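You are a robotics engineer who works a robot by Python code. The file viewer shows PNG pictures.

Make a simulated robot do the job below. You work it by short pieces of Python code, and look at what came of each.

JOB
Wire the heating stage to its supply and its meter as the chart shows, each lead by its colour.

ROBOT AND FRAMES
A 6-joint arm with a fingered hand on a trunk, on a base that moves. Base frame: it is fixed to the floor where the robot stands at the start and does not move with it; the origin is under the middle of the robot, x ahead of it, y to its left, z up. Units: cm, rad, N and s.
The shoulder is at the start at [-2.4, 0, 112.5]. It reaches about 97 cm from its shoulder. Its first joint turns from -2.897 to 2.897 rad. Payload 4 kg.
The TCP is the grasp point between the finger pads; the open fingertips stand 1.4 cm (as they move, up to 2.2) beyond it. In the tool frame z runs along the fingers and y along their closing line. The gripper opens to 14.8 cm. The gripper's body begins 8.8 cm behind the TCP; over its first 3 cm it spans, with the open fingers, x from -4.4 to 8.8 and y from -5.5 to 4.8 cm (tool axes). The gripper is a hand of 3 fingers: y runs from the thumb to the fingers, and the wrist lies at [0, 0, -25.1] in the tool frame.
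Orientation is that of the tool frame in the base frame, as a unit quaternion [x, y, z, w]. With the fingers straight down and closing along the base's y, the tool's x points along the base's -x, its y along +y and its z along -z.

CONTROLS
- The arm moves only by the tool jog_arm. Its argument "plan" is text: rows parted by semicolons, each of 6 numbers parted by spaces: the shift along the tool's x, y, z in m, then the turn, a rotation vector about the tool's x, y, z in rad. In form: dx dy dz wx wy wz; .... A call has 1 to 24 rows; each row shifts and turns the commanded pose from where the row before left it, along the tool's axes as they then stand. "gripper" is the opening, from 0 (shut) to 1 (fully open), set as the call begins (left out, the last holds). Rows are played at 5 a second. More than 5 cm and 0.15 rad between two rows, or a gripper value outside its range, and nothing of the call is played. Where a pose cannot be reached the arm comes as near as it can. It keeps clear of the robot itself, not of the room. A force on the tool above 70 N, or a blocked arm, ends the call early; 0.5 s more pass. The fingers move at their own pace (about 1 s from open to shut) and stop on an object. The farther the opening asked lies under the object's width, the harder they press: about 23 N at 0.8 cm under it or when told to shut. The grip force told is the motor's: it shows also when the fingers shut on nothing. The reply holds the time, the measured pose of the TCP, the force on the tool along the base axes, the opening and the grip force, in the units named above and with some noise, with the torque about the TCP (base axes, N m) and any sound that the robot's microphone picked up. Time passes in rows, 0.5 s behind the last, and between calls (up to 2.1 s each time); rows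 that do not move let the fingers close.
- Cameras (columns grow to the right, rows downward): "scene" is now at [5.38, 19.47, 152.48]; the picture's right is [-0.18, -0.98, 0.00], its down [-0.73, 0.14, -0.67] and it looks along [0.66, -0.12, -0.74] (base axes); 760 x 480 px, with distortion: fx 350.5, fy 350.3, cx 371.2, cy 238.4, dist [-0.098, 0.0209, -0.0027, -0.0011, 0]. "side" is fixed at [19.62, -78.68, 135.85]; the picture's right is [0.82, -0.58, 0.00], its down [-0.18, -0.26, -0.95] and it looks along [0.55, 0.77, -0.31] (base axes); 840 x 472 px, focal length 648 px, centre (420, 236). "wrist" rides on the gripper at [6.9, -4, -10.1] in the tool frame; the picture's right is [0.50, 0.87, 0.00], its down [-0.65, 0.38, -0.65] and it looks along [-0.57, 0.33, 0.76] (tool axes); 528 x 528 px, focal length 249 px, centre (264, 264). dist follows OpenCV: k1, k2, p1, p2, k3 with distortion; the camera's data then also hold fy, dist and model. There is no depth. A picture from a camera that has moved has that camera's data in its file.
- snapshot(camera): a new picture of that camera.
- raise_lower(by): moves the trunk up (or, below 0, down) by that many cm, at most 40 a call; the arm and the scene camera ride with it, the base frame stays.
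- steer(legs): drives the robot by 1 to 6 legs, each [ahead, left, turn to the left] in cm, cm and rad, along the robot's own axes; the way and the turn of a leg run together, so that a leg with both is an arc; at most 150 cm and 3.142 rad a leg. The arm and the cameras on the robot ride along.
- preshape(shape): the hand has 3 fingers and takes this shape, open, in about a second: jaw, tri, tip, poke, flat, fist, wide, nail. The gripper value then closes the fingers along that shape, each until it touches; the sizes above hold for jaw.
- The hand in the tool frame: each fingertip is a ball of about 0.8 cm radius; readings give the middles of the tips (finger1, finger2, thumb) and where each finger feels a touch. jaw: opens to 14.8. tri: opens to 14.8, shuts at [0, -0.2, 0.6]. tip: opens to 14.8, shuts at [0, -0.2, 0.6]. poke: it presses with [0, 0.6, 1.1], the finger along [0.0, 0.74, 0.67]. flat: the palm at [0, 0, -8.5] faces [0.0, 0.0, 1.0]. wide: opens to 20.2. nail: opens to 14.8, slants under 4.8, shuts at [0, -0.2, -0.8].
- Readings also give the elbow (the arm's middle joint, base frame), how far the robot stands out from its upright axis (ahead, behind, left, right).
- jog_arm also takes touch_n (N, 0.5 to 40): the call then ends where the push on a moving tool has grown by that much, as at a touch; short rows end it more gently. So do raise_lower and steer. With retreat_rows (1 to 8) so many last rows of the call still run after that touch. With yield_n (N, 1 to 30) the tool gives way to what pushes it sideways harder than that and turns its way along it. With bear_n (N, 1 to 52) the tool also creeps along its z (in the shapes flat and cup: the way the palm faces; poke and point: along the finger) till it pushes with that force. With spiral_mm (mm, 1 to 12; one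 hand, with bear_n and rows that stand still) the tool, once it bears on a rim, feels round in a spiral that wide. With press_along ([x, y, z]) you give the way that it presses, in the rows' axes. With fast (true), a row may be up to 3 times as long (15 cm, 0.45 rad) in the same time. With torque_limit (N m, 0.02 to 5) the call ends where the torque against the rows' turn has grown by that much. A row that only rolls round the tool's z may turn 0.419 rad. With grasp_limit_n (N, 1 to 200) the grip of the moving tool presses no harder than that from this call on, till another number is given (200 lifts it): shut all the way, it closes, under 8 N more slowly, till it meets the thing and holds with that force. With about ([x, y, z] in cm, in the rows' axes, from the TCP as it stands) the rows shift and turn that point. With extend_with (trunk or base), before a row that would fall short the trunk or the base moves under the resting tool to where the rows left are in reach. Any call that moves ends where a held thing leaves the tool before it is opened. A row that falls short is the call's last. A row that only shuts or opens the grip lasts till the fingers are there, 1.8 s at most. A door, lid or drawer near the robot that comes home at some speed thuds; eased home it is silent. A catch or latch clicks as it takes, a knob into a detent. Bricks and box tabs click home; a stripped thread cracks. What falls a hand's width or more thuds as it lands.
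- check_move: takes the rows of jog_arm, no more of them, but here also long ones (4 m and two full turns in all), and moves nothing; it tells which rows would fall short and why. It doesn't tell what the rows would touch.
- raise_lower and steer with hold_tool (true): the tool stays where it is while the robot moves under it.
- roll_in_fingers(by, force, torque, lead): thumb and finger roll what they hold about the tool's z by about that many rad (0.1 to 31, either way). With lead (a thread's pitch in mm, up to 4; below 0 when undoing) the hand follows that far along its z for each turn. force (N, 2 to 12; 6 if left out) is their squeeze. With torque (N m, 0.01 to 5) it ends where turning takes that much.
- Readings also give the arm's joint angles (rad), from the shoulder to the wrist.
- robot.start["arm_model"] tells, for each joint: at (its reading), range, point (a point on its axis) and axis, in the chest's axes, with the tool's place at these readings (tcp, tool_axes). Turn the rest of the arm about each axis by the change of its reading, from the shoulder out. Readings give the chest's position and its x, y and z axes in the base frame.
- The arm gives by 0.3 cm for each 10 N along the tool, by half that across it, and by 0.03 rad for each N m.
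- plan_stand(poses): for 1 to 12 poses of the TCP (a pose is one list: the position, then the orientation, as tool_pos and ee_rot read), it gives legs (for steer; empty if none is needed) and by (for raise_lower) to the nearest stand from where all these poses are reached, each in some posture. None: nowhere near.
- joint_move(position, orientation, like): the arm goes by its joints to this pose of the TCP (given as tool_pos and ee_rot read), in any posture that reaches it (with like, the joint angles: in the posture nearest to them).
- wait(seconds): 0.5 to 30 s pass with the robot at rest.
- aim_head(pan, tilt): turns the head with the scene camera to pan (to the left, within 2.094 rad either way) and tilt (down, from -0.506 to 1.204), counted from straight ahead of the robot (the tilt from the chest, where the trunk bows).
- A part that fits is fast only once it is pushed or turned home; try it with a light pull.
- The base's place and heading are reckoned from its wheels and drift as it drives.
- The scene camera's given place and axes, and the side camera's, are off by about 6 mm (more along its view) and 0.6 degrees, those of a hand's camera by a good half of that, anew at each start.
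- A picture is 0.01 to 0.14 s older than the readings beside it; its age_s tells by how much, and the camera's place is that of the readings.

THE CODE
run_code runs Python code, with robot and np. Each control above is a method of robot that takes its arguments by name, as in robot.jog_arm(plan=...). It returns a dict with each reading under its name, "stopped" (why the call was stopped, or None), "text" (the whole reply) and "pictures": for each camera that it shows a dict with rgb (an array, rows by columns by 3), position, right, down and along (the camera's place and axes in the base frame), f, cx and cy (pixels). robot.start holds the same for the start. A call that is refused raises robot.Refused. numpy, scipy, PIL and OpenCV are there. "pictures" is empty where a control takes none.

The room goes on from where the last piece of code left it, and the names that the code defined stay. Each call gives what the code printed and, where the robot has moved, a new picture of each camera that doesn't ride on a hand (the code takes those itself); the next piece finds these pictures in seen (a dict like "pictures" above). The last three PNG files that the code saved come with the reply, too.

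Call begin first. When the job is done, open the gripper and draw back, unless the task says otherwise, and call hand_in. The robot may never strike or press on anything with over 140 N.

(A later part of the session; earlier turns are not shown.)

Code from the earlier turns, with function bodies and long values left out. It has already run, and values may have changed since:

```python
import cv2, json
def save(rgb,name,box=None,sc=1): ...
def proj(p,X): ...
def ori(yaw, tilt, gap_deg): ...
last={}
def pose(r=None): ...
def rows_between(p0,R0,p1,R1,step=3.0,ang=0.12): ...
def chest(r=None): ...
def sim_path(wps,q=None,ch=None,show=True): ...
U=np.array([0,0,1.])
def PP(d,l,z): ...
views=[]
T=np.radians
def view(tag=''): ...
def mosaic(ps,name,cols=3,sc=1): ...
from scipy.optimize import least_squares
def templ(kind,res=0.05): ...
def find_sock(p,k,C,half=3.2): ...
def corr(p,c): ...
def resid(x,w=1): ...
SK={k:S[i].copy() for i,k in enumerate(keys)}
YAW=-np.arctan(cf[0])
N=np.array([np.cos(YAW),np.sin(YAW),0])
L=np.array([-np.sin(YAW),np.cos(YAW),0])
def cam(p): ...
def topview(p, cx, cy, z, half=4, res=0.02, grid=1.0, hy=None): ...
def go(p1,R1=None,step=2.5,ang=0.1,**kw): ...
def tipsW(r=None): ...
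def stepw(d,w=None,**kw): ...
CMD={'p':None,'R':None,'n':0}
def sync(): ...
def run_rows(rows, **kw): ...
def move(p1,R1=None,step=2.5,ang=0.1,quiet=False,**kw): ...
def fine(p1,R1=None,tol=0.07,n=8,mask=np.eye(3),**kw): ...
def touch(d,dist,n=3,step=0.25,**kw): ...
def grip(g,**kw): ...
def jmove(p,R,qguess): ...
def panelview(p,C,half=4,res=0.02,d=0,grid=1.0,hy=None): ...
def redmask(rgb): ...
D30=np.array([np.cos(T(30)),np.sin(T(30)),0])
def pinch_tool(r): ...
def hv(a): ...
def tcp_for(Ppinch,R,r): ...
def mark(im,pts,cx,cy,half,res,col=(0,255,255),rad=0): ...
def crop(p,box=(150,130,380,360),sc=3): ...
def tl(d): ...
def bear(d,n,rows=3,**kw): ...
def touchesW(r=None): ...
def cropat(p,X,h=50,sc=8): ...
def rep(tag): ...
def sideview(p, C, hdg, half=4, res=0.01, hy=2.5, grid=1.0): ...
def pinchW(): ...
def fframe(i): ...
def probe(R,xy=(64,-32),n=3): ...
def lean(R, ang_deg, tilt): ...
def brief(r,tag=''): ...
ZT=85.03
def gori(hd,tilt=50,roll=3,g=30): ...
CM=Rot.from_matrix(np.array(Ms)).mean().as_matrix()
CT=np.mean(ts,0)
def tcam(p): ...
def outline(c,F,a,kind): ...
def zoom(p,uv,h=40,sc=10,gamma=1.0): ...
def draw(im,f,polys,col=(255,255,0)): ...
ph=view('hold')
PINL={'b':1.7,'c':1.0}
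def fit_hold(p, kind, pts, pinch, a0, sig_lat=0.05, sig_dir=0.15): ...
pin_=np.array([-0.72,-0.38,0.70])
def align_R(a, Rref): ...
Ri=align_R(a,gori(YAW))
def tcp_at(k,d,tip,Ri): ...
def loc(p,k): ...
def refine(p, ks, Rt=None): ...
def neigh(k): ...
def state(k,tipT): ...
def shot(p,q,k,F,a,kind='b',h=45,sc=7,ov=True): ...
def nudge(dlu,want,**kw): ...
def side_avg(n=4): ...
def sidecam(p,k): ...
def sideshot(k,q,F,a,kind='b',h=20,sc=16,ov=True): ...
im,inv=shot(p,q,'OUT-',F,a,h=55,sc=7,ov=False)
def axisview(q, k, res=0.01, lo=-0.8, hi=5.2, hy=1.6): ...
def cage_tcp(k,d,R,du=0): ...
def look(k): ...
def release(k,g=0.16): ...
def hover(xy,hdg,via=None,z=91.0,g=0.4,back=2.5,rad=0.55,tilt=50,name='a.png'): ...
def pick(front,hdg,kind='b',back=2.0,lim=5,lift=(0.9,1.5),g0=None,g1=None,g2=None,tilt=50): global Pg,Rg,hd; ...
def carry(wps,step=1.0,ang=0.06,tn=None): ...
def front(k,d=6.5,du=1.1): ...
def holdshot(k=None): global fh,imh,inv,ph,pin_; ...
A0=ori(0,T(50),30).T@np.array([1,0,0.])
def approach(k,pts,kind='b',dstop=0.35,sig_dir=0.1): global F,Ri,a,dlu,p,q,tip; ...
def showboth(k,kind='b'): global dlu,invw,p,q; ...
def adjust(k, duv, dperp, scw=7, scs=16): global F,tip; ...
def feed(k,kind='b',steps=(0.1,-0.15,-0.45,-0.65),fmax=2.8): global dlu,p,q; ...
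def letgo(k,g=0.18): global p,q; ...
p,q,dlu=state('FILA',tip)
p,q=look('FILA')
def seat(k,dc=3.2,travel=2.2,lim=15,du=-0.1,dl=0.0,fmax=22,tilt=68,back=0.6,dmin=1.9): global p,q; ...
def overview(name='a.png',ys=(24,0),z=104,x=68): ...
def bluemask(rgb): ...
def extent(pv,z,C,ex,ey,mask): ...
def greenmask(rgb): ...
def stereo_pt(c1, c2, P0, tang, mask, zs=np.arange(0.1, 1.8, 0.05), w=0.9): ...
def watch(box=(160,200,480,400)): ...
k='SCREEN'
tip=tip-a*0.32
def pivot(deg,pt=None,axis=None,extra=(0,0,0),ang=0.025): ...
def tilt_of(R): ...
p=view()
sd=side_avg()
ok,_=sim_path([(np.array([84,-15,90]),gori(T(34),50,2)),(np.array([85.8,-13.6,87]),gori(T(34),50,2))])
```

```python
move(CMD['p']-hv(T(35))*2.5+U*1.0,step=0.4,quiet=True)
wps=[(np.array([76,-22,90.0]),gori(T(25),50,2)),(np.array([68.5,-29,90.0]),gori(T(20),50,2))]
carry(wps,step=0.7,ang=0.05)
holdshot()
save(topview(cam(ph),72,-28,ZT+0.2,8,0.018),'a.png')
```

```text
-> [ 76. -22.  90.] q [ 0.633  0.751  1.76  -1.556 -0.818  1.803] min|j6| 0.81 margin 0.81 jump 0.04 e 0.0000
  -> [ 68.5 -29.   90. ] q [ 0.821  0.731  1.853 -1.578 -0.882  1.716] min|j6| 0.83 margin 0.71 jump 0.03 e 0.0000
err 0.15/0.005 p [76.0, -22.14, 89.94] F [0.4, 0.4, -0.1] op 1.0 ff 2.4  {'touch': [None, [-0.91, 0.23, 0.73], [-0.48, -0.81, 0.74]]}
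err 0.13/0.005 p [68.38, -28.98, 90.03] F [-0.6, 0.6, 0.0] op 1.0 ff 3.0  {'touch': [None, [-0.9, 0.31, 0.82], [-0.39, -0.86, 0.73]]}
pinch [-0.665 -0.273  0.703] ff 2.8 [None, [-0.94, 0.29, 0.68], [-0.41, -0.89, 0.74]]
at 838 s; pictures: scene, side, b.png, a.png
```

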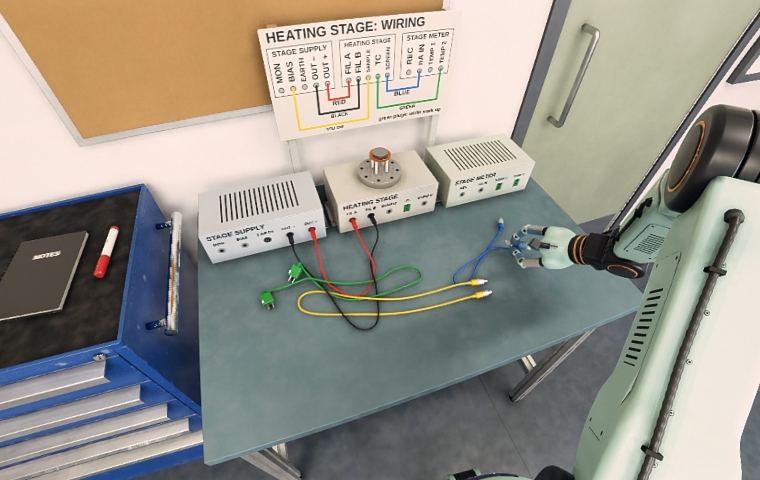

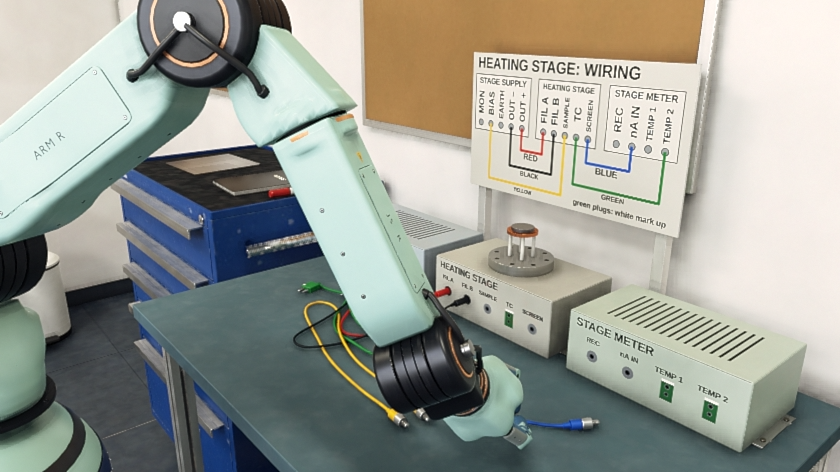

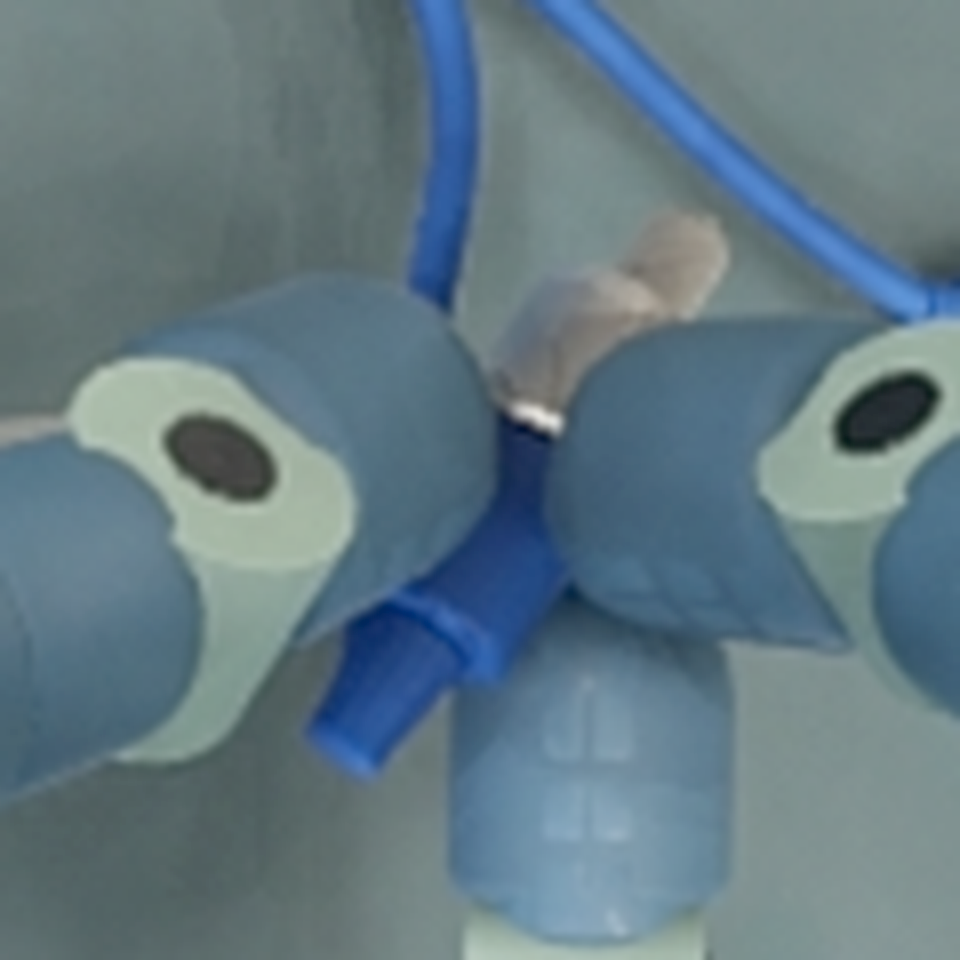

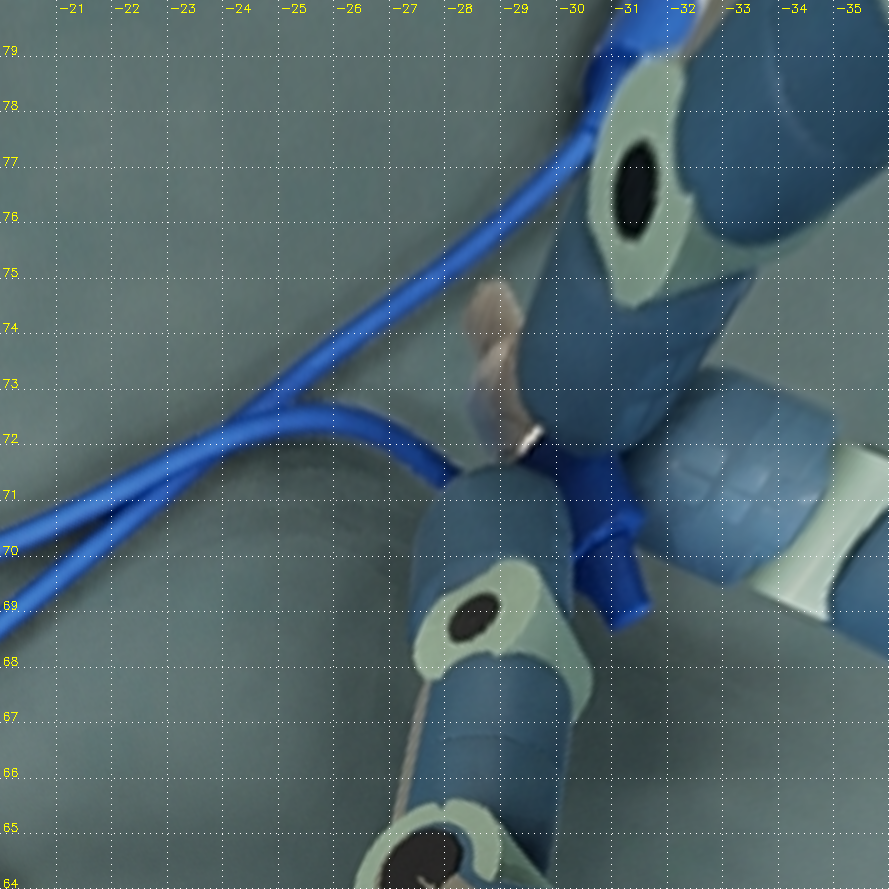

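```python
F,a=fit_hold(ph,'c',[(0.9,inv((682,252))),(-3.0,inv((425,640))),(-3.9,inv((345,746)))],pin_,A0,sig_dir=0.15)
im=imh.copy();draw(im,fh,outline(tcam(ph),F,a,'c'));save(im,'b.png')
print('alpha',np.degrees(np.arccos(a[2])),last['fingertips'])
for t_ in last['fingertips']:
    d=np.array(t_)-F;s_=d@a;up=np.cross(a,[-0.5,0.866,0]);up/=np.linalg.norm(up);up*=np.sign(up@D30)
    print('s %.2f up %.2f lat %.2f'%(s_,d@up,d@np.array([-0.5,0.866,0])))
```

```text
fit F [0.481 0.298 2.645] a [0.502 0.256 0.826] yaw/pitch dev deg [-1.661  5.772] pinch s -2.33 res [ 0.3  0.  -1.3  0.3  1.1 -0.3  0.2 -0.2 -0.2  0.3]
alpha 34.28223596927829 [[0.73, 0.4, 0.45], [-1.01, 0.96, 0.67], [0.03, -1.35, 0.65]]
s -1.66 up 1.46 lat -0.04
s -2.21 up 0.32 lat 1.32
s -2.30 up 0.12 lat -1.20
at 838 s; pictures: b.png
```

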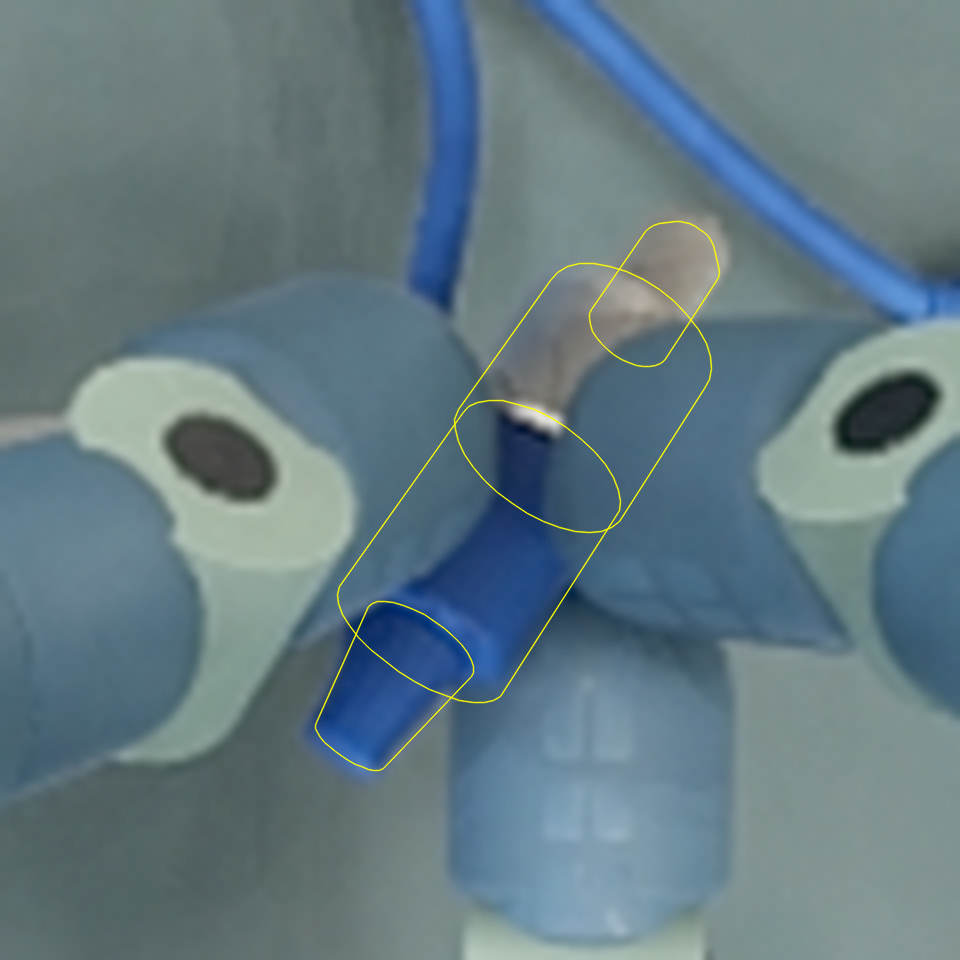

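```python
cands=[]
for i,v in enumerate(views):
    c_=cam(v);X=np.array([[89.2,-16.1,95.0],[89.4,-20,95.0]]);uv=proj(c_,X)
    d=(X[0]-c_['position'])@c_['along']
    if d>0 and (uv>10).all() and (uv[:,0]<518).all() and (uv[:,1]<400).all(): cands.append((i,round(d,1),c_['position'].round(0).tolist(),uv.round(0).tolist()))
for c_ in cands[-40:]: print(c_)
```

```text
(82, np.float64(22.1), [76.0, 8.0, 98.0], [[426.0, 358.0], [432.0, 376.0]])
(83, np.float64(21.9), [76.0, 8.0, 97.0], [[432.0, 360.0], [437.0, 378.0]])
(84, np.float64(21.2), [77.0, 8.0, 98.0], [[429.0, 373.0], [435.0, 391.0]])
(85, np.float64(23.7), [77.0, 8.0, 103.0], [[401.0, 348.0], [407.0, 366.0]])
(86, np.float64(16.4), [79.0, 3.0, 103.0], [[414.0, 64.0], [435.0, 82.0]])
(87, np.float64(24.6), [75.0, 13.0, 100.0], [[453.0, 371.0], [457.0, 387.0]])
(88, np.float64(24.7), [78.0, 14.0, 100.0], [[453.0, 356.0], [456.0, 369.0]])
(89, np.float64(24.5), [79.0, 14.0, 100.0], [[450.0, 367.0], [454.0, 379.0]])
(90, np.float64(24.5), [79.0, 14.0, 100.0], [[447.0, 369.0], [451.0, 382.0]])
(91, np.float64(24.5), [79.0, 14.0, 100.0], [[447.0, 369.0], [451.0, 382.0]])
(92, np.float64(24.3), [80.0, 14.0, 100.0], [[447.0, 373.0], [451.0, 385.0]])
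(93, np.float64(24.1), [80.0, 14.0, 100.0], [[448.0, 376.0], [452.0, 388.0]])
(94, np.float64(24.1), [80.0, 14.0, 100.0], [[446.0, 378.0], [450.0, 390.0]])
(95, np.float64(24.1), [80.0, 14.0, 100.0], [[445.0, 379.0], [450.0, 391.0]])
(96, np.float64(24.1), [80.0, 14.0, 100.0], [[445.0, 379.0], [450.0, 391.0]])
(97, np.float64(24.0), [81.0, 14.0, 100.0], [[445.0, 384.0], [449.0, 395.0]])
(98, np.float64(23.9), [81.0, 14.0, 100.0], [[445.0, 384.0], [450.0, 395.0]])
(99, np.float64(24.9), [76.0, 13.0, 97.0], [[436.0, 380.0], [440.0, 394.0]])
(100, np.float64(25.0), [76.0, 13.0, 97.0], [[436.0, 379.0], [440.0, 394.0]])
(103, np.float64(24.5), [76.0, 13.0, 97.0], [[440.0, 383.0], [444.0, 398.0]])
(104, np.float64(24.6), [76.0, 13.0, 97.0], [[437.0, 383.0], [441.0, 398.0]])
(106, np.float64(26.5), [77.0, 13.0, 102.0], [[411.0, 370.0], [416.0, 384.0]])
(112, np.float64(25.7), [65.0, 8.0, 100.0], [[480.0, 238.0], [482.0, 261.0]])
(113, np.float64(25.7), [65.0, 8.0, 100.0], [[480.0, 238.0], [482.0, 262.0]])
(114, np.float64(20.1), [66.0, -2.0, 100.0], [[474.0, 162.0], [477.0, 199.0]])
(115, np.float64(22.1), [65.0, -1.0, 103.0], [[458.0, 153.0], [461.0, 188.0]])
(117, np.float64(38.2), [62.0, 24.0, 104.0], [[466.0, 294.0], [468.0, 307.0]])
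(119, np.float64(34.3), [67.0, -26.0, 124.0], [[183.0, 174.0], [191.0, 203.0]])
(122, np.float64(13.3), [77.0, -7.0, 100.0], [[421.0, 213.0], [432.0, 263.0]])
(123, np.float64(13.5), [78.0, -7.0, 100.0], [[398.0, 237.0], [409.0, 284.0]])
(124, np.float64(13.1), [79.0, -7.0, 100.0], [[392.0, 253.0], [404.0, 300.0]])
(125, np.float64(13.0), [79.0, -7.0, 100.0], [[390.0, 257.0], [403.0, 304.0]])
(126, np.float64(12.9), [79.0, -7.0, 100.0], [[385.0, 260.0], [399.0, 306.0]])
(127, np.float64(12.7), [80.0, -7.0, 100.0], [[387.0, 265.0], [400.0, 311.0]])
(128, np.float64(12.6), [80.0, -7.0, 100.0], [[385.0, 267.0], [399.0, 313.0]])
(129, np.float64(12.5), [80.0, -7.0, 100.0], [[385.0, 269.0], [399.0, 316.0]])
(130, np.float64(12.4), [80.0, -7.0, 100.0], [[385.0, 269.0], [399.0, 316.0]])
(131, np.float64(13.1), [79.0, -7.0, 99.0], [[381.0, 259.0], [394.0, 305.0]])
(132, np.float64(13.1), [79.0, -7.0, 99.0], [[381.0, 259.0], [394.0, 305.0]])
(133, np.float64(15.0), [75.0, -10.0, 102.0], [[382.0, 231.0], [391.0, 284.0]])
at 838 s; pictures: none, as the robot has not moved
```

```python
ims=[topview(cam(views[i]),89.5,-18,95.03,5,0.02) for i in (114,115,119,122,133)]
mosaic(ims,'a.png',3)
```

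```text
at 838 s; pictures: a.png
```

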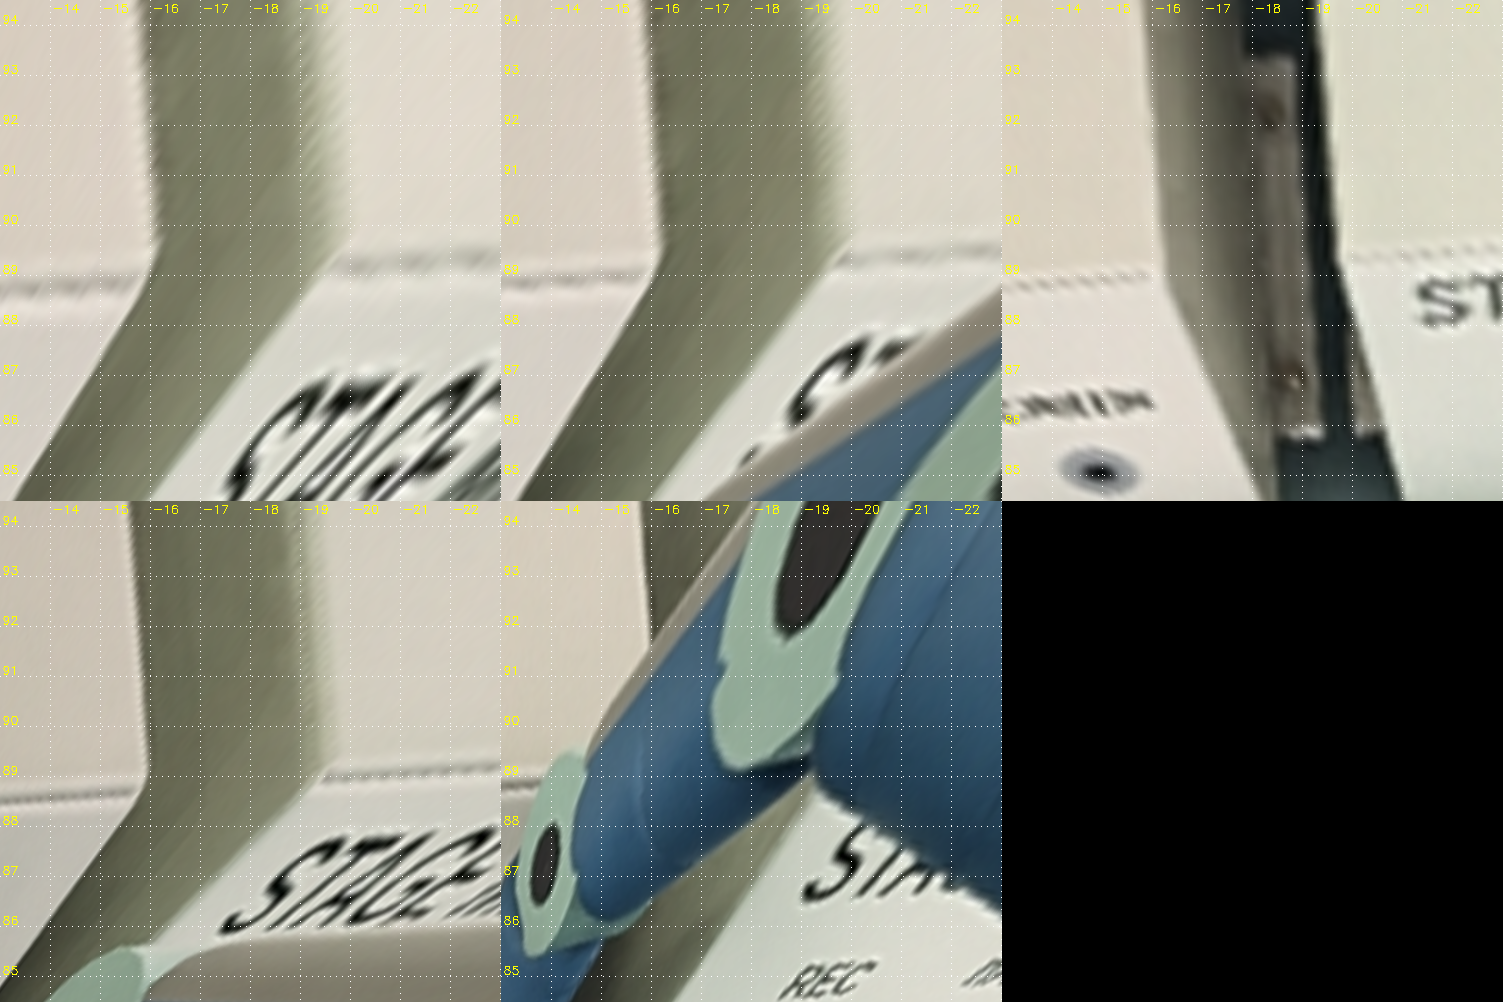

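```python
wps=[(np.array([76,-22,90.3]),gori(T(12),53,2)),(front(k,7.5,0.9),gori(YAW,56,2))]
carry(wps,step=0.7,ang=0.05)
holdshot()
sd=side_avg(6);c_=sidecam(sd,k)
tp,Rt=ph['tool']
im,f,inv2=zoom(c_,proj(c_,tp+Rt@F),24,16,0.8);raw=im.copy();draw(im,f,outline(c_,tp+Rt@F,Rt@a,'c'))
mosaic([im,raw],'a.png',2)
im=imh.copy();draw(im,fh,outline(tcam(ph),F,a,'c'));save(im,'b.png')
```

```text
-> [ 76.  -22.   90.3] q [ 0.594  0.703  1.914 -1.163 -0.756  1.613] min|j6| 0.76 margin 0.65 jump 0.06 e 0.0000
  -> [ 81.391 -13.283  89.903] q [ 0.336  0.704  1.957 -0.622 -0.69   1.381] min|j6| 0.69 margin 0.61 jump 0.08 e 0.0000
err 0.25/0.004 p [76.15, -21.86, 90.16] F [0.2, -1.2, 0.8] op 1.0 ff 2.5  {'touch': [None, [-0.88, 0.22, 0.71], [-0.43, -0.9, 0.69]]}
err 0.16/0.003 p [81.25, -13.29, 89.82] F [0.5, 0.6, -1.0] op 1.0 ff 2.7  {'touch': [None, [-0.92, 0.26, 0.64], [-0.45, -0.82, 0.62]]}
pinch [-0.628 -0.267  0.702] ff 3.2 [None, [-0.86, 0.29, 0.69], [-0.43, -0.78, 0.74]]
at 847 s; pictures: scene, side, a.png, b.png
```

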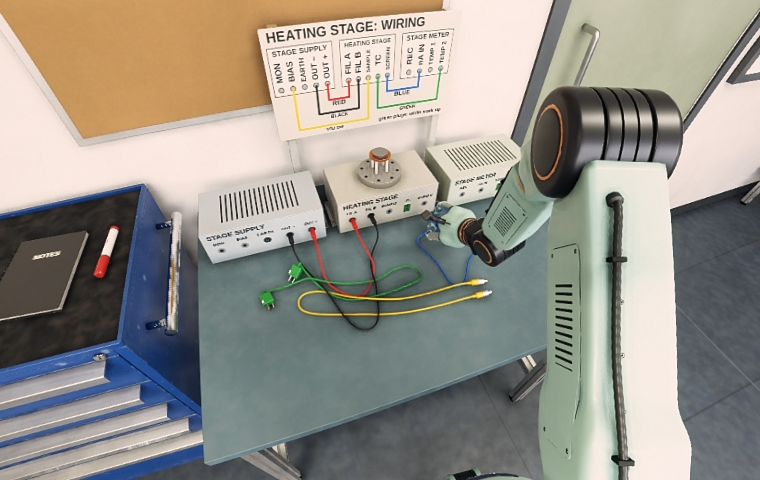

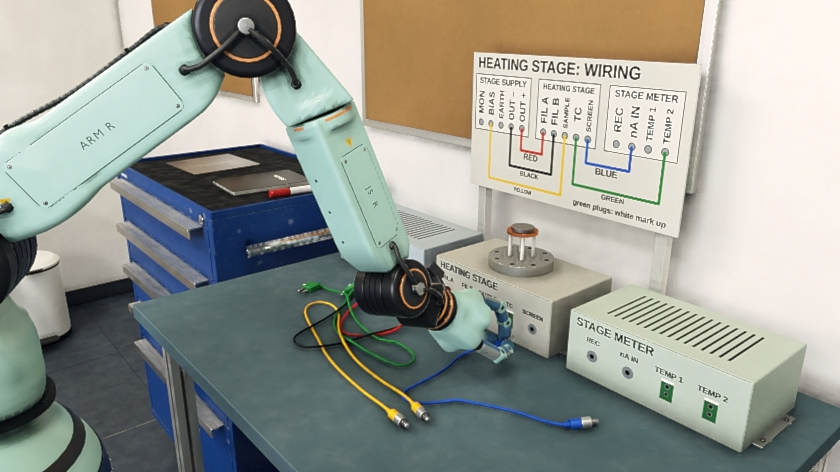

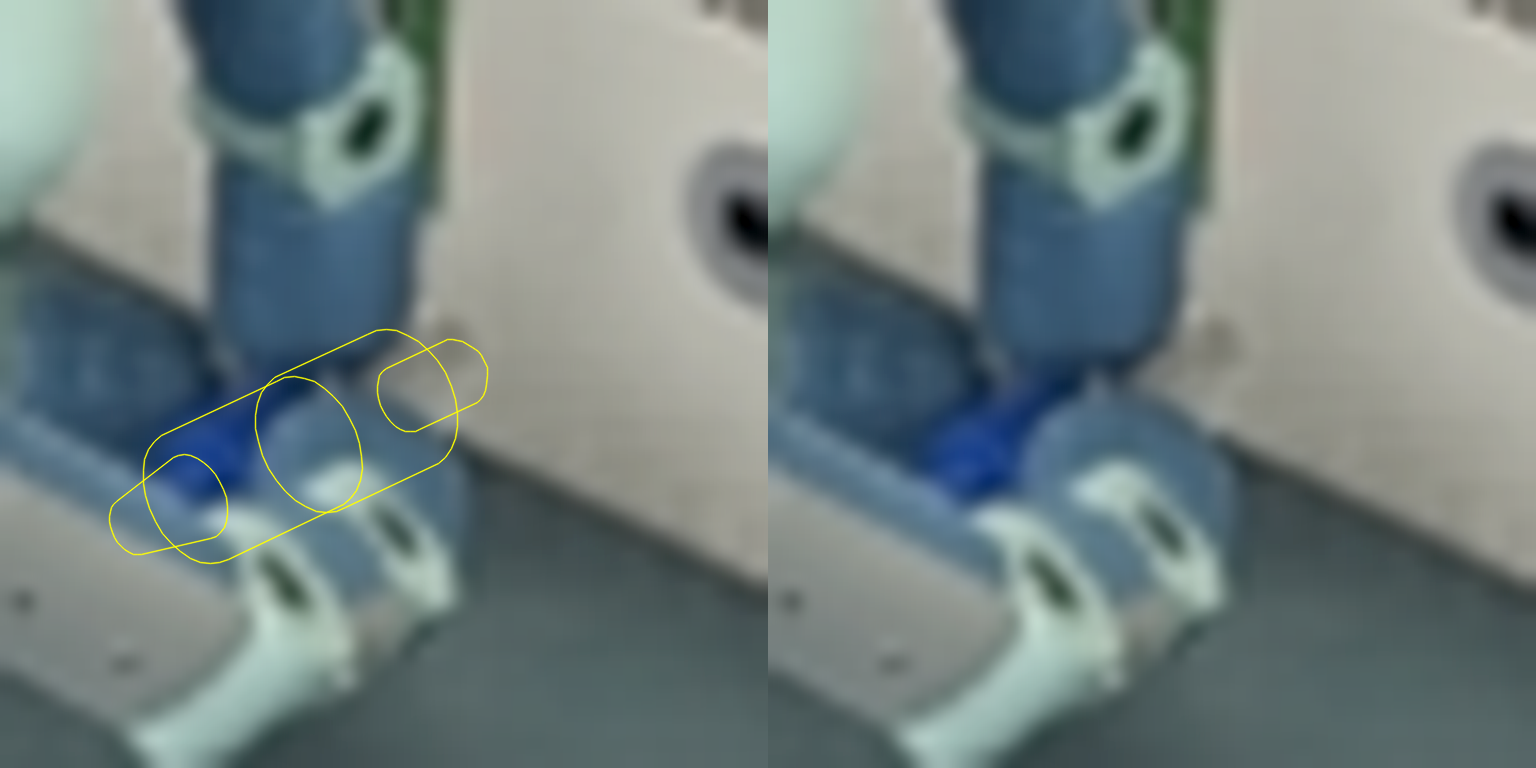

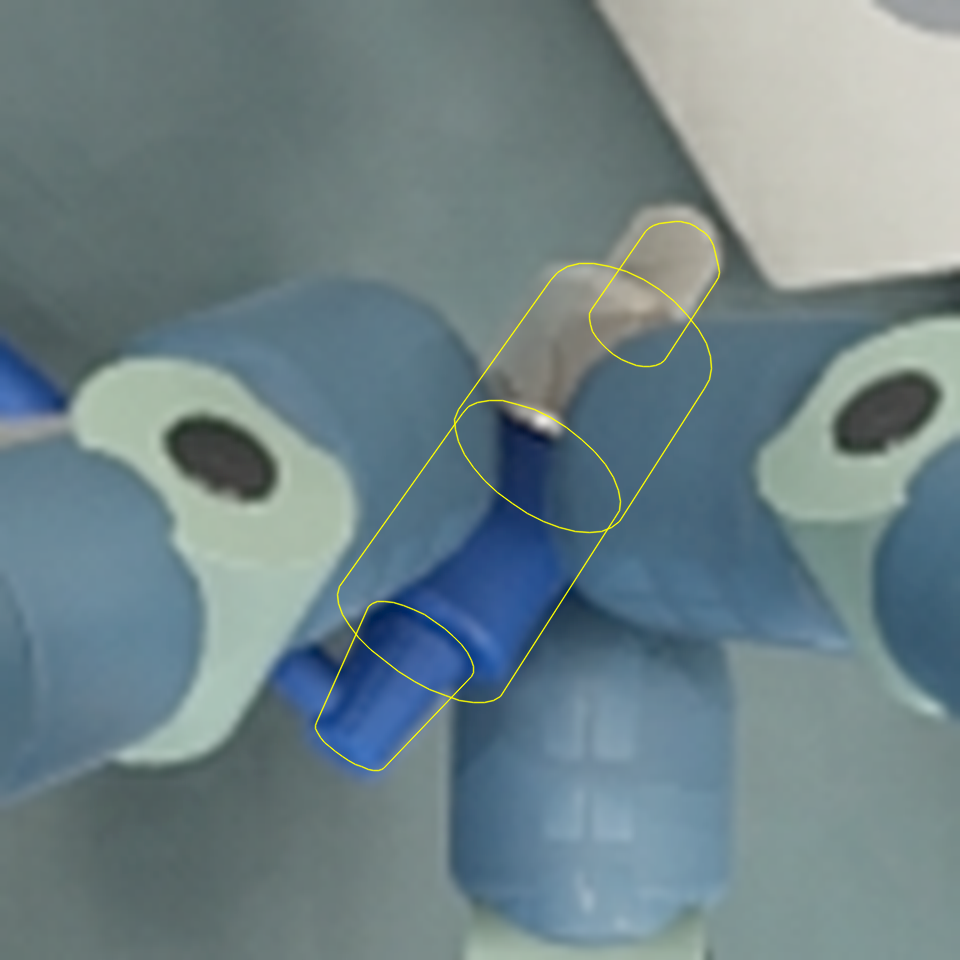

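```python
def toolpose(q):
    Rt=np.array([q['right'],q['down'],q['along']]).T@CM.T;return q['position']-Rt@CT,Rt
def sideview(k,h=20,sc=18):
    p=view();q,tp,Rt,used=refine(p,neigh(k));sd=sidecam(side_avg(6),k)
    im,f,inv2=zoom(sd,proj(sd,tp+Rt@(F-a*0.8)),h,sc,0.8);raw=im.copy();draw(im,f,outline(sd,tp+Rt@F,Rt@a,'c'))
    for t_ in np.mean([last['fingertips']],0):
        X=tp+Rt@t_;u=f(proj(sd,X));r_=0.85*sd['f']/((X-sd['position'])@sd['along'])*sc
        cv2.circle(im,(int(u[0]),int(u[1])),int(r_),(255,0,255),1)
    print(used,tp-pose()[0])
    return dict(p=p,sd=sd,tp=tp,Rt=Rt,im=im,raw=raw,inv=inv2,f=f)
move(front(k,10.5,0.0)+L*2,gori(T(-15),56,2),step=0.6,ang=0.04)
s1=sideview(k)
mosaic([s1['im'],s1['raw']],'a.png',2)
```

```text
err 0.10/0.005 p [78.34, -11.47, 88.97] F [-0.9, 1.0, -0.5] op 1.0 ff 3.1  {'touch': [None, [-0.91, 0.37, 0.79], [-0.41, -0.8, 0.67]]}
['TC', 'SCREEN', 'REC', 'nA'] [-0.022 -0.053 -0.012]
at 849 s; pictures: scene, side, a.png
```

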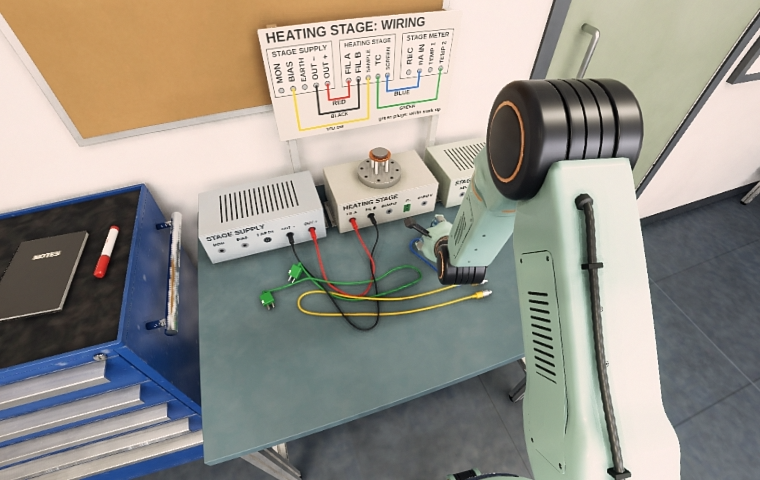

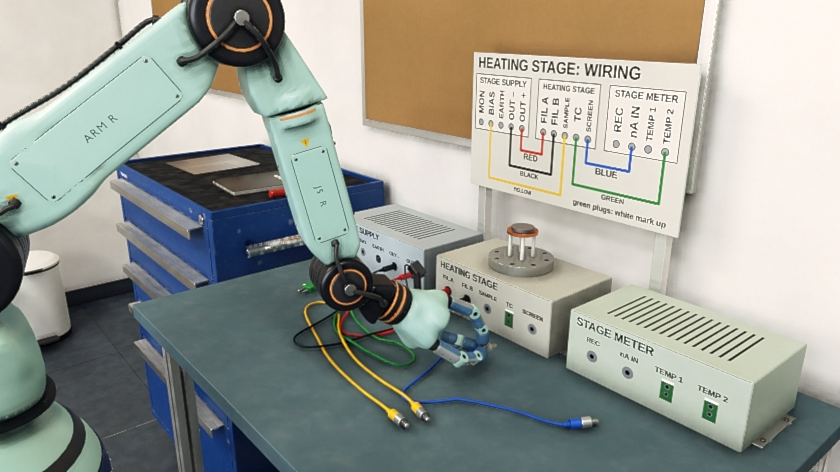

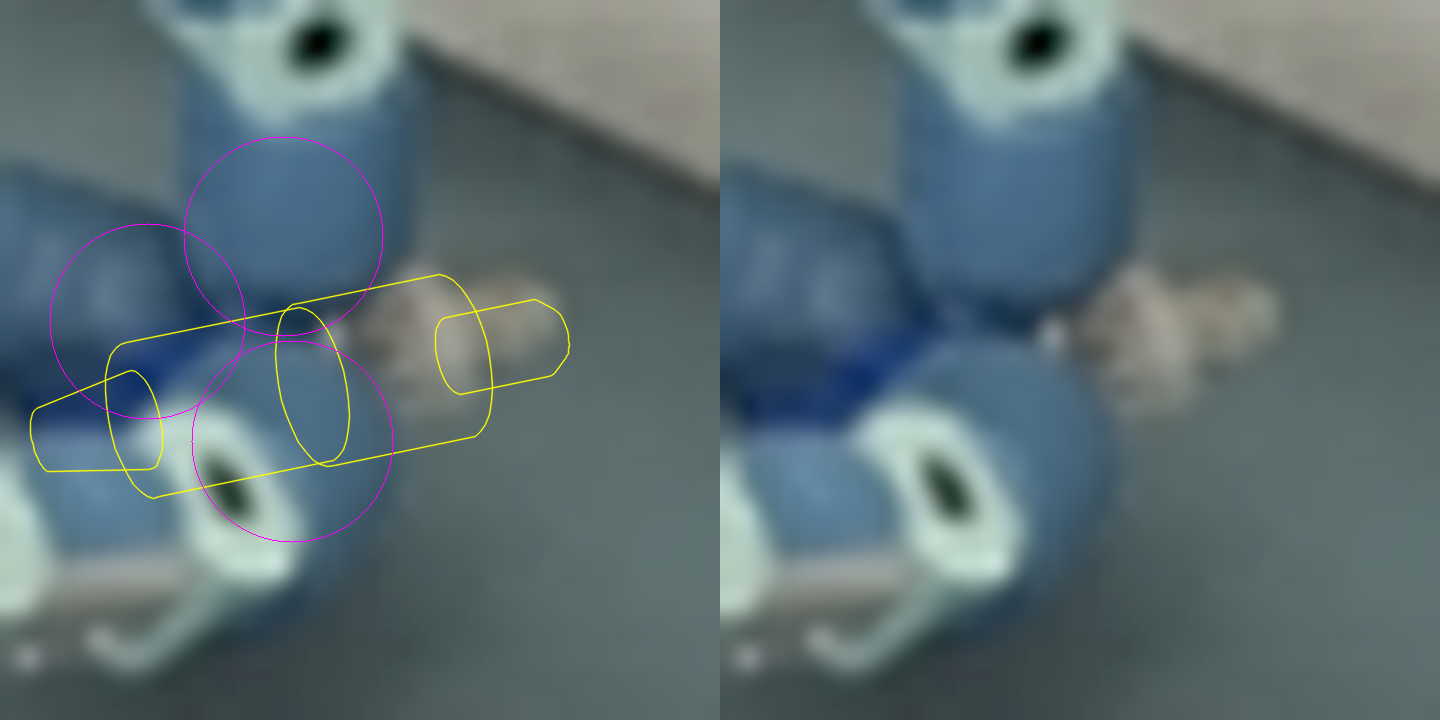

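```python
def fit2(p,pts,sides,pinch,F0,a0,sig_lat=0.06):
    c=tcam(p);lat=np.array([-0.5,0.866,0]);lat=lat-a0*(lat@a0);lat/=np.linalg.norm(lat);up=np.cross(a0,lat)
    def mk(x):
        a=a0+lat*x[3]+up*x[4];return x[:3],a/np.linalg.norm(a)
    def res(x):
        F,a=mk(x);e=list(np.ravel([(proj(c,F+a*s_)-uv)/0.6 for s_,uv in pts]))
        for sv,spts in sides:
            for s_,uv in spts:
                X=sv['tp']+sv['Rt']@(F+a*s_);u=proj(sv['sd'],X);t=proj(sv['sd'],X+sv['Rt']@a)-u;t/=np.linalg.norm(t)
                d=u-sv['inv'](uv);e+=[(d@t)/1.0,(d[0]*t[1]-d[1]*t[0])/0.2]
        if pinch is not None:
            d=pinch-F;d=d-a*(d@a);e+=[(d@lat)/sig_lat,(d@up)/0.15]
        return np.r_[e,x[3]/0.3,x[4]/0.4]
    so_=least_squares(res,np.r_[F0,0,0]);F,a=mk(so_.x)
    print('fit F',F,'a',a,'dev deg',np.degrees(so_.x[3:]),'alpha %.1f'%np.degrees(np.arccos(a[2])),'res',so_.fun.round(1))
    return F,a
def showfit(sv,kind='c'):
    im=sv['raw'].copy();draw(im,sv['f'],outline(sv['sd'],sv['tp']+sv['Rt']@F,sv['Rt']@a,kind))
    imw,f_,_=zoom(sv['p'],(250,240),h=60,sc=6,gamma=0.7);draw(imw,f_,outline(tcam(sv['p']),F,a,kind))
    mosaic([im,imw],'a.png',2)
F,a=fit2(ph,[(0.9,inv((675,250))),(-3.0,inv((425,640))),(-3.9,inv((345,746)))],[(s1,[(0.55,(512,318)),(-0.2,(432,341))])],pin_,F,a)
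showfit(s1)
```

```text
fit F [0.589 0.226 2.514] a [0.508 0.245 0.826] dev deg [-0.725 -0.017] alpha 34.3 res [ 1.5 -1.2 -1.2  0.5  0.8  0.5 -1.  -1.3 -0.7  0.3  1.5  0.4 -0.  -0. ]
at 849 s; pictures: a.png
```

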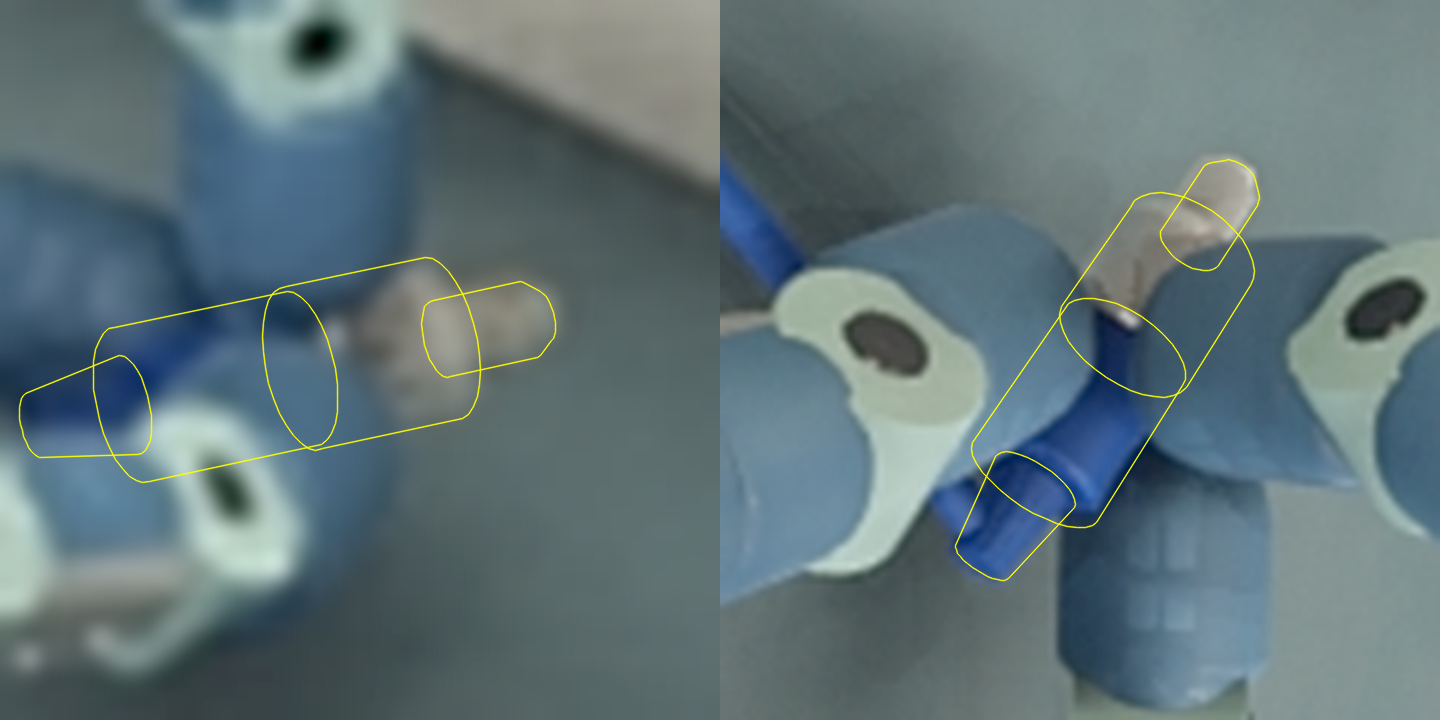

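```python
def line_up(k,kind='c',Rref=None,off=(0,0)):
    global tip,Ri,p,q,dlu
    tip=F+a*PINL[kind];Ri=align_R(a,Rref if Rref is not None else ori(YAW,T(56),30))
    if not carry([(tcp_at(k,3.5,tip,Ri),Ri),(tcp_at(k,1.6,tip,Ri),Ri)],step=0.5,ang=0.04): return
    p,q,dlu=state(k,tip);nudge(dlu,[0.7,off[0],off[1]])
    p,q,dlu=state(k,tip);nudge(dlu,[0.35,off[0],off[1]])
    p,q,dlu=state(k,tip)
def creep(k,off=(0,0),fmax=1.3,dmin=-0.6,step=0.11,kind='c',gain=0.4):
    global p,q,dlu
    out=[]
    while True:
        e=(np.array(off)-dlu[1:])*(gain if dlu[0]>-0.15 else 0.15)
        run_rows(rows_between(CMD['p'],CMD['R'],CMD['p']+N*step+L*e[0]+U*e[1],CMD['R'],0.3))
        p=view('ins');q,tp,Rt,used=refine(p,neigh(k));e=tp+Rt@tip-SK[k];dlu=np.array([-e@N,e@L,e[2]])
        f_=np.array(last['mean force']);print('  d,l,u',dlu,'F n,l,u',np.array([f_@N,f_@L,f_[2]]).round(2),last.get('heard') or '')
        if -f_@N>fmax or dlu[0]<dmin or last.get('heard'): break
    return dlu
line_up(k)
im0=shot(p,q,k,F,a,'c')[0]
creep(k)
mosaic([im0,shot(p,q,k,F,a,'c')[0]],'a.png',2)
```

```text
-> [ 81.958 -13.239  89.903] q [ 0.304  0.701  1.955 -0.5   -0.659  1.296] min|j6| 0.66 margin 0.48 jump 0.12 e 0.0000
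  -> [ 83.853 -13.097  89.903] q [ 0.29   0.722  1.891 -0.507 -0.619  1.319] min|j6| 0.62 margin 0.64 jump 0.03 e 0.0000
err 0.09/0.004 p [82.04, -13.26, 89.89] F [0.4, -0.4, 0.3] op 1.0 ff 3.0  {'touch': [None, [-0.83, 0.3, 0.74], [-0.33, -0.78, 0.73]]}
err 0.16/0.004 p [83.79, -12.96, 89.97] F [-0.1, -0.3, 0.5] op 1.0 ff 2.8  {'touch': [None, [-0.92, 0.33, 0.65], [-0.37, -0.78, 0.71]]}
tip d,l,u [1.595 0.161 0.005] socks ['TC', 'SCREEN'] F [0.39, -0.13, 0.04] ff 2.7 touch [None, [-0.92, 0.31, 0.71], [-0.34, -0.86, 0.7]]
tip d,l,u [ 0.671 -0.005 -0.058] socks ['TC', 'SCREEN'] F [-0.35, -0.22, -0.37] ff 2.7 touch [None, [-0.92, 0.37, 0.74], [-0.39, -0.86, 0.73]]
tip d,l,u [ 0.4   -0.102 -0.046] socks ['TC', 'SCREEN'] F [0.23, -0.05, 0.32] ff 2.8 touch [None, [-0.83, 0.27, 0.76], [-0.33, -0.87, 0.67]]
  d,l,u [ 0.4   -0.004 -0.022] F n,l,u [-0.11  0.13 -0.14] 
  d,l,u [ 0.202 -0.068  0.022] F n,l,u [-0.24 -0.08  0.12] 
  d,l,u [0.111 0.004 0.061] F n,l,u [-0.06 -0.05 -0.21] 
  d,l,u [-0.039  0.044  0.011] F n,l,u [-0.89 -0.11  0.21] 
  d,l,u [-0.093  0.007  0.023] F n,l,u [-1.38 -0.3  -0.08]
at 861 s; pictures: scene, side, a.png
```

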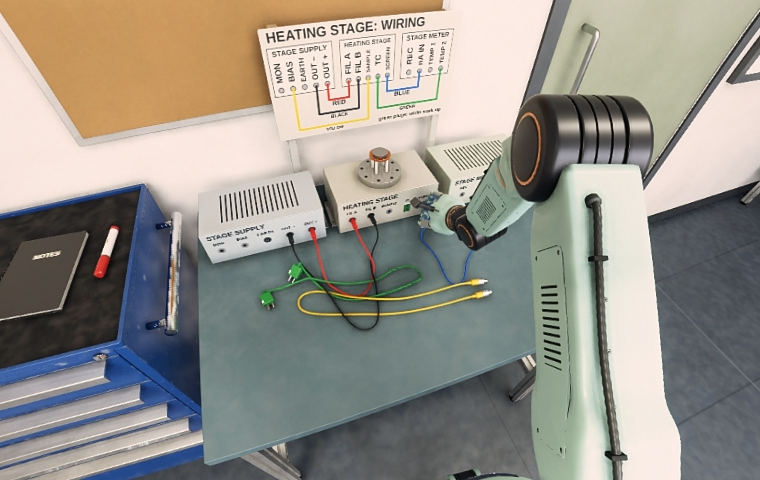

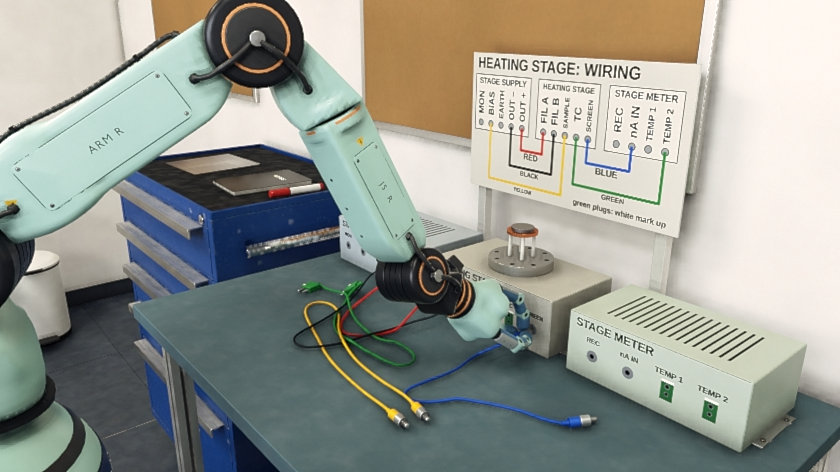

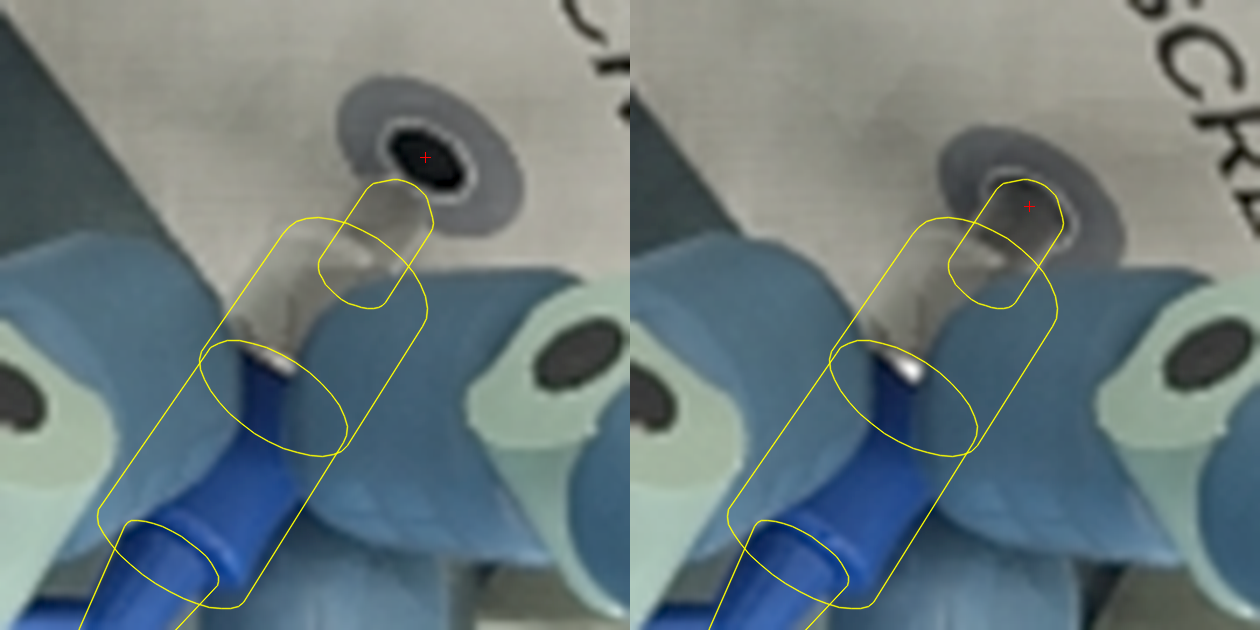

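```python
P0=CMD['p'].copy();d0=dlu.copy()
for off in [(0.09,0.07),(-0.09,-0.07),(-0.07,0.09),(0.07,-0.09)]:
    nudge(dlu,[0.2,dlu[1],dlu[2]]);p,q,dlu=state(k,tip);nudge(dlu,[0.17,off[0],off[1]])
    dlu=np.array([0.17,off[0],off[1]])
    print(off);creep(k,off,fmax=1.1,step=0.1)
    if dlu[0]<-0.25: break
save(shot(p,q,k,F,a,'c')[0],'a.png')
```

```text
tip d,l,u [0.087 0.072 0.009] socks ['TC'] F [-0.03, 0.05, -0.15] ff 3.1 touch [None, [-0.91, 0.3, 0.66], [-0.42, -0.81, 0.61]]
(0.09, 0.07)
  d,l,u [0.158 0.084 0.078] F n,l,u [-0.26 -0.17 -0.26] 
  d,l,u [0.002 0.029 0.009] F n,l,u [-0.26  0.25 -0.17] 
  d,l,u [-0.077  0.088  0.047] F n,l,u [-1.16 -0.96  0.09] 
tip d,l,u [0.232 0.129 0.045] socks ['TC'] F [0.02, 0.11, 0.11] ff 2.8 touch [None, [-0.84, 0.33, 0.69], [-0.37, -0.85, 0.74]]
(-0.09, -0.07)
  d,l,u [-0.039 -0.173 -0.127] F n,l,u [-0.06  0.06 -0.04] 
  d,l,u [-0.09  -0.103  0.013] F n,l,u [-1.52  0.24 -0.13] 
tip d,l,u [ 0.218 -0.163  0.037] socks ['TC'] F [0.06, 0.08, -0.27] ff 3.0 touch [None, [-0.98, 0.3, 0.73], [-0.37, -0.77, 0.69]]
(-0.07, 0.09)
  d,l,u [ 0.078 -0.041  0.115] F n,l,u [ 0.48  0.11 -0.23] 
  d,l,u [ 0.019 -0.065  0.146] F n,l,u [-0.52  0.05 -0.01] 
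  d,l,u [-0.095 -0.012  0.027] F n,l,u [-1.4  -0.08 -0.14] 
tip d,l,u [ 0.206 -0.019  0.03 ] socks ['TC'] F [0.24, 0.21, -0.09] ff 3.2 touch [None, [-0.89, 0.3, 0.71], [-0.41, -0.72, 0.63]]
(0.07, -0.09)
  d,l,u [ 0.034  0.137 -0.182] F n,l,u [-0.62 -0.09 -0.13] 
  d,l,u [-0.071  0.091 -0.205] F n,l,u [-0.29  0.15 -0.01] 
  d,l,u [-0.144  0.03  -0.049] F n,l,u [-1.56  0.11 -0.56]
at 878 s; pictures: scene, side, a.png
```

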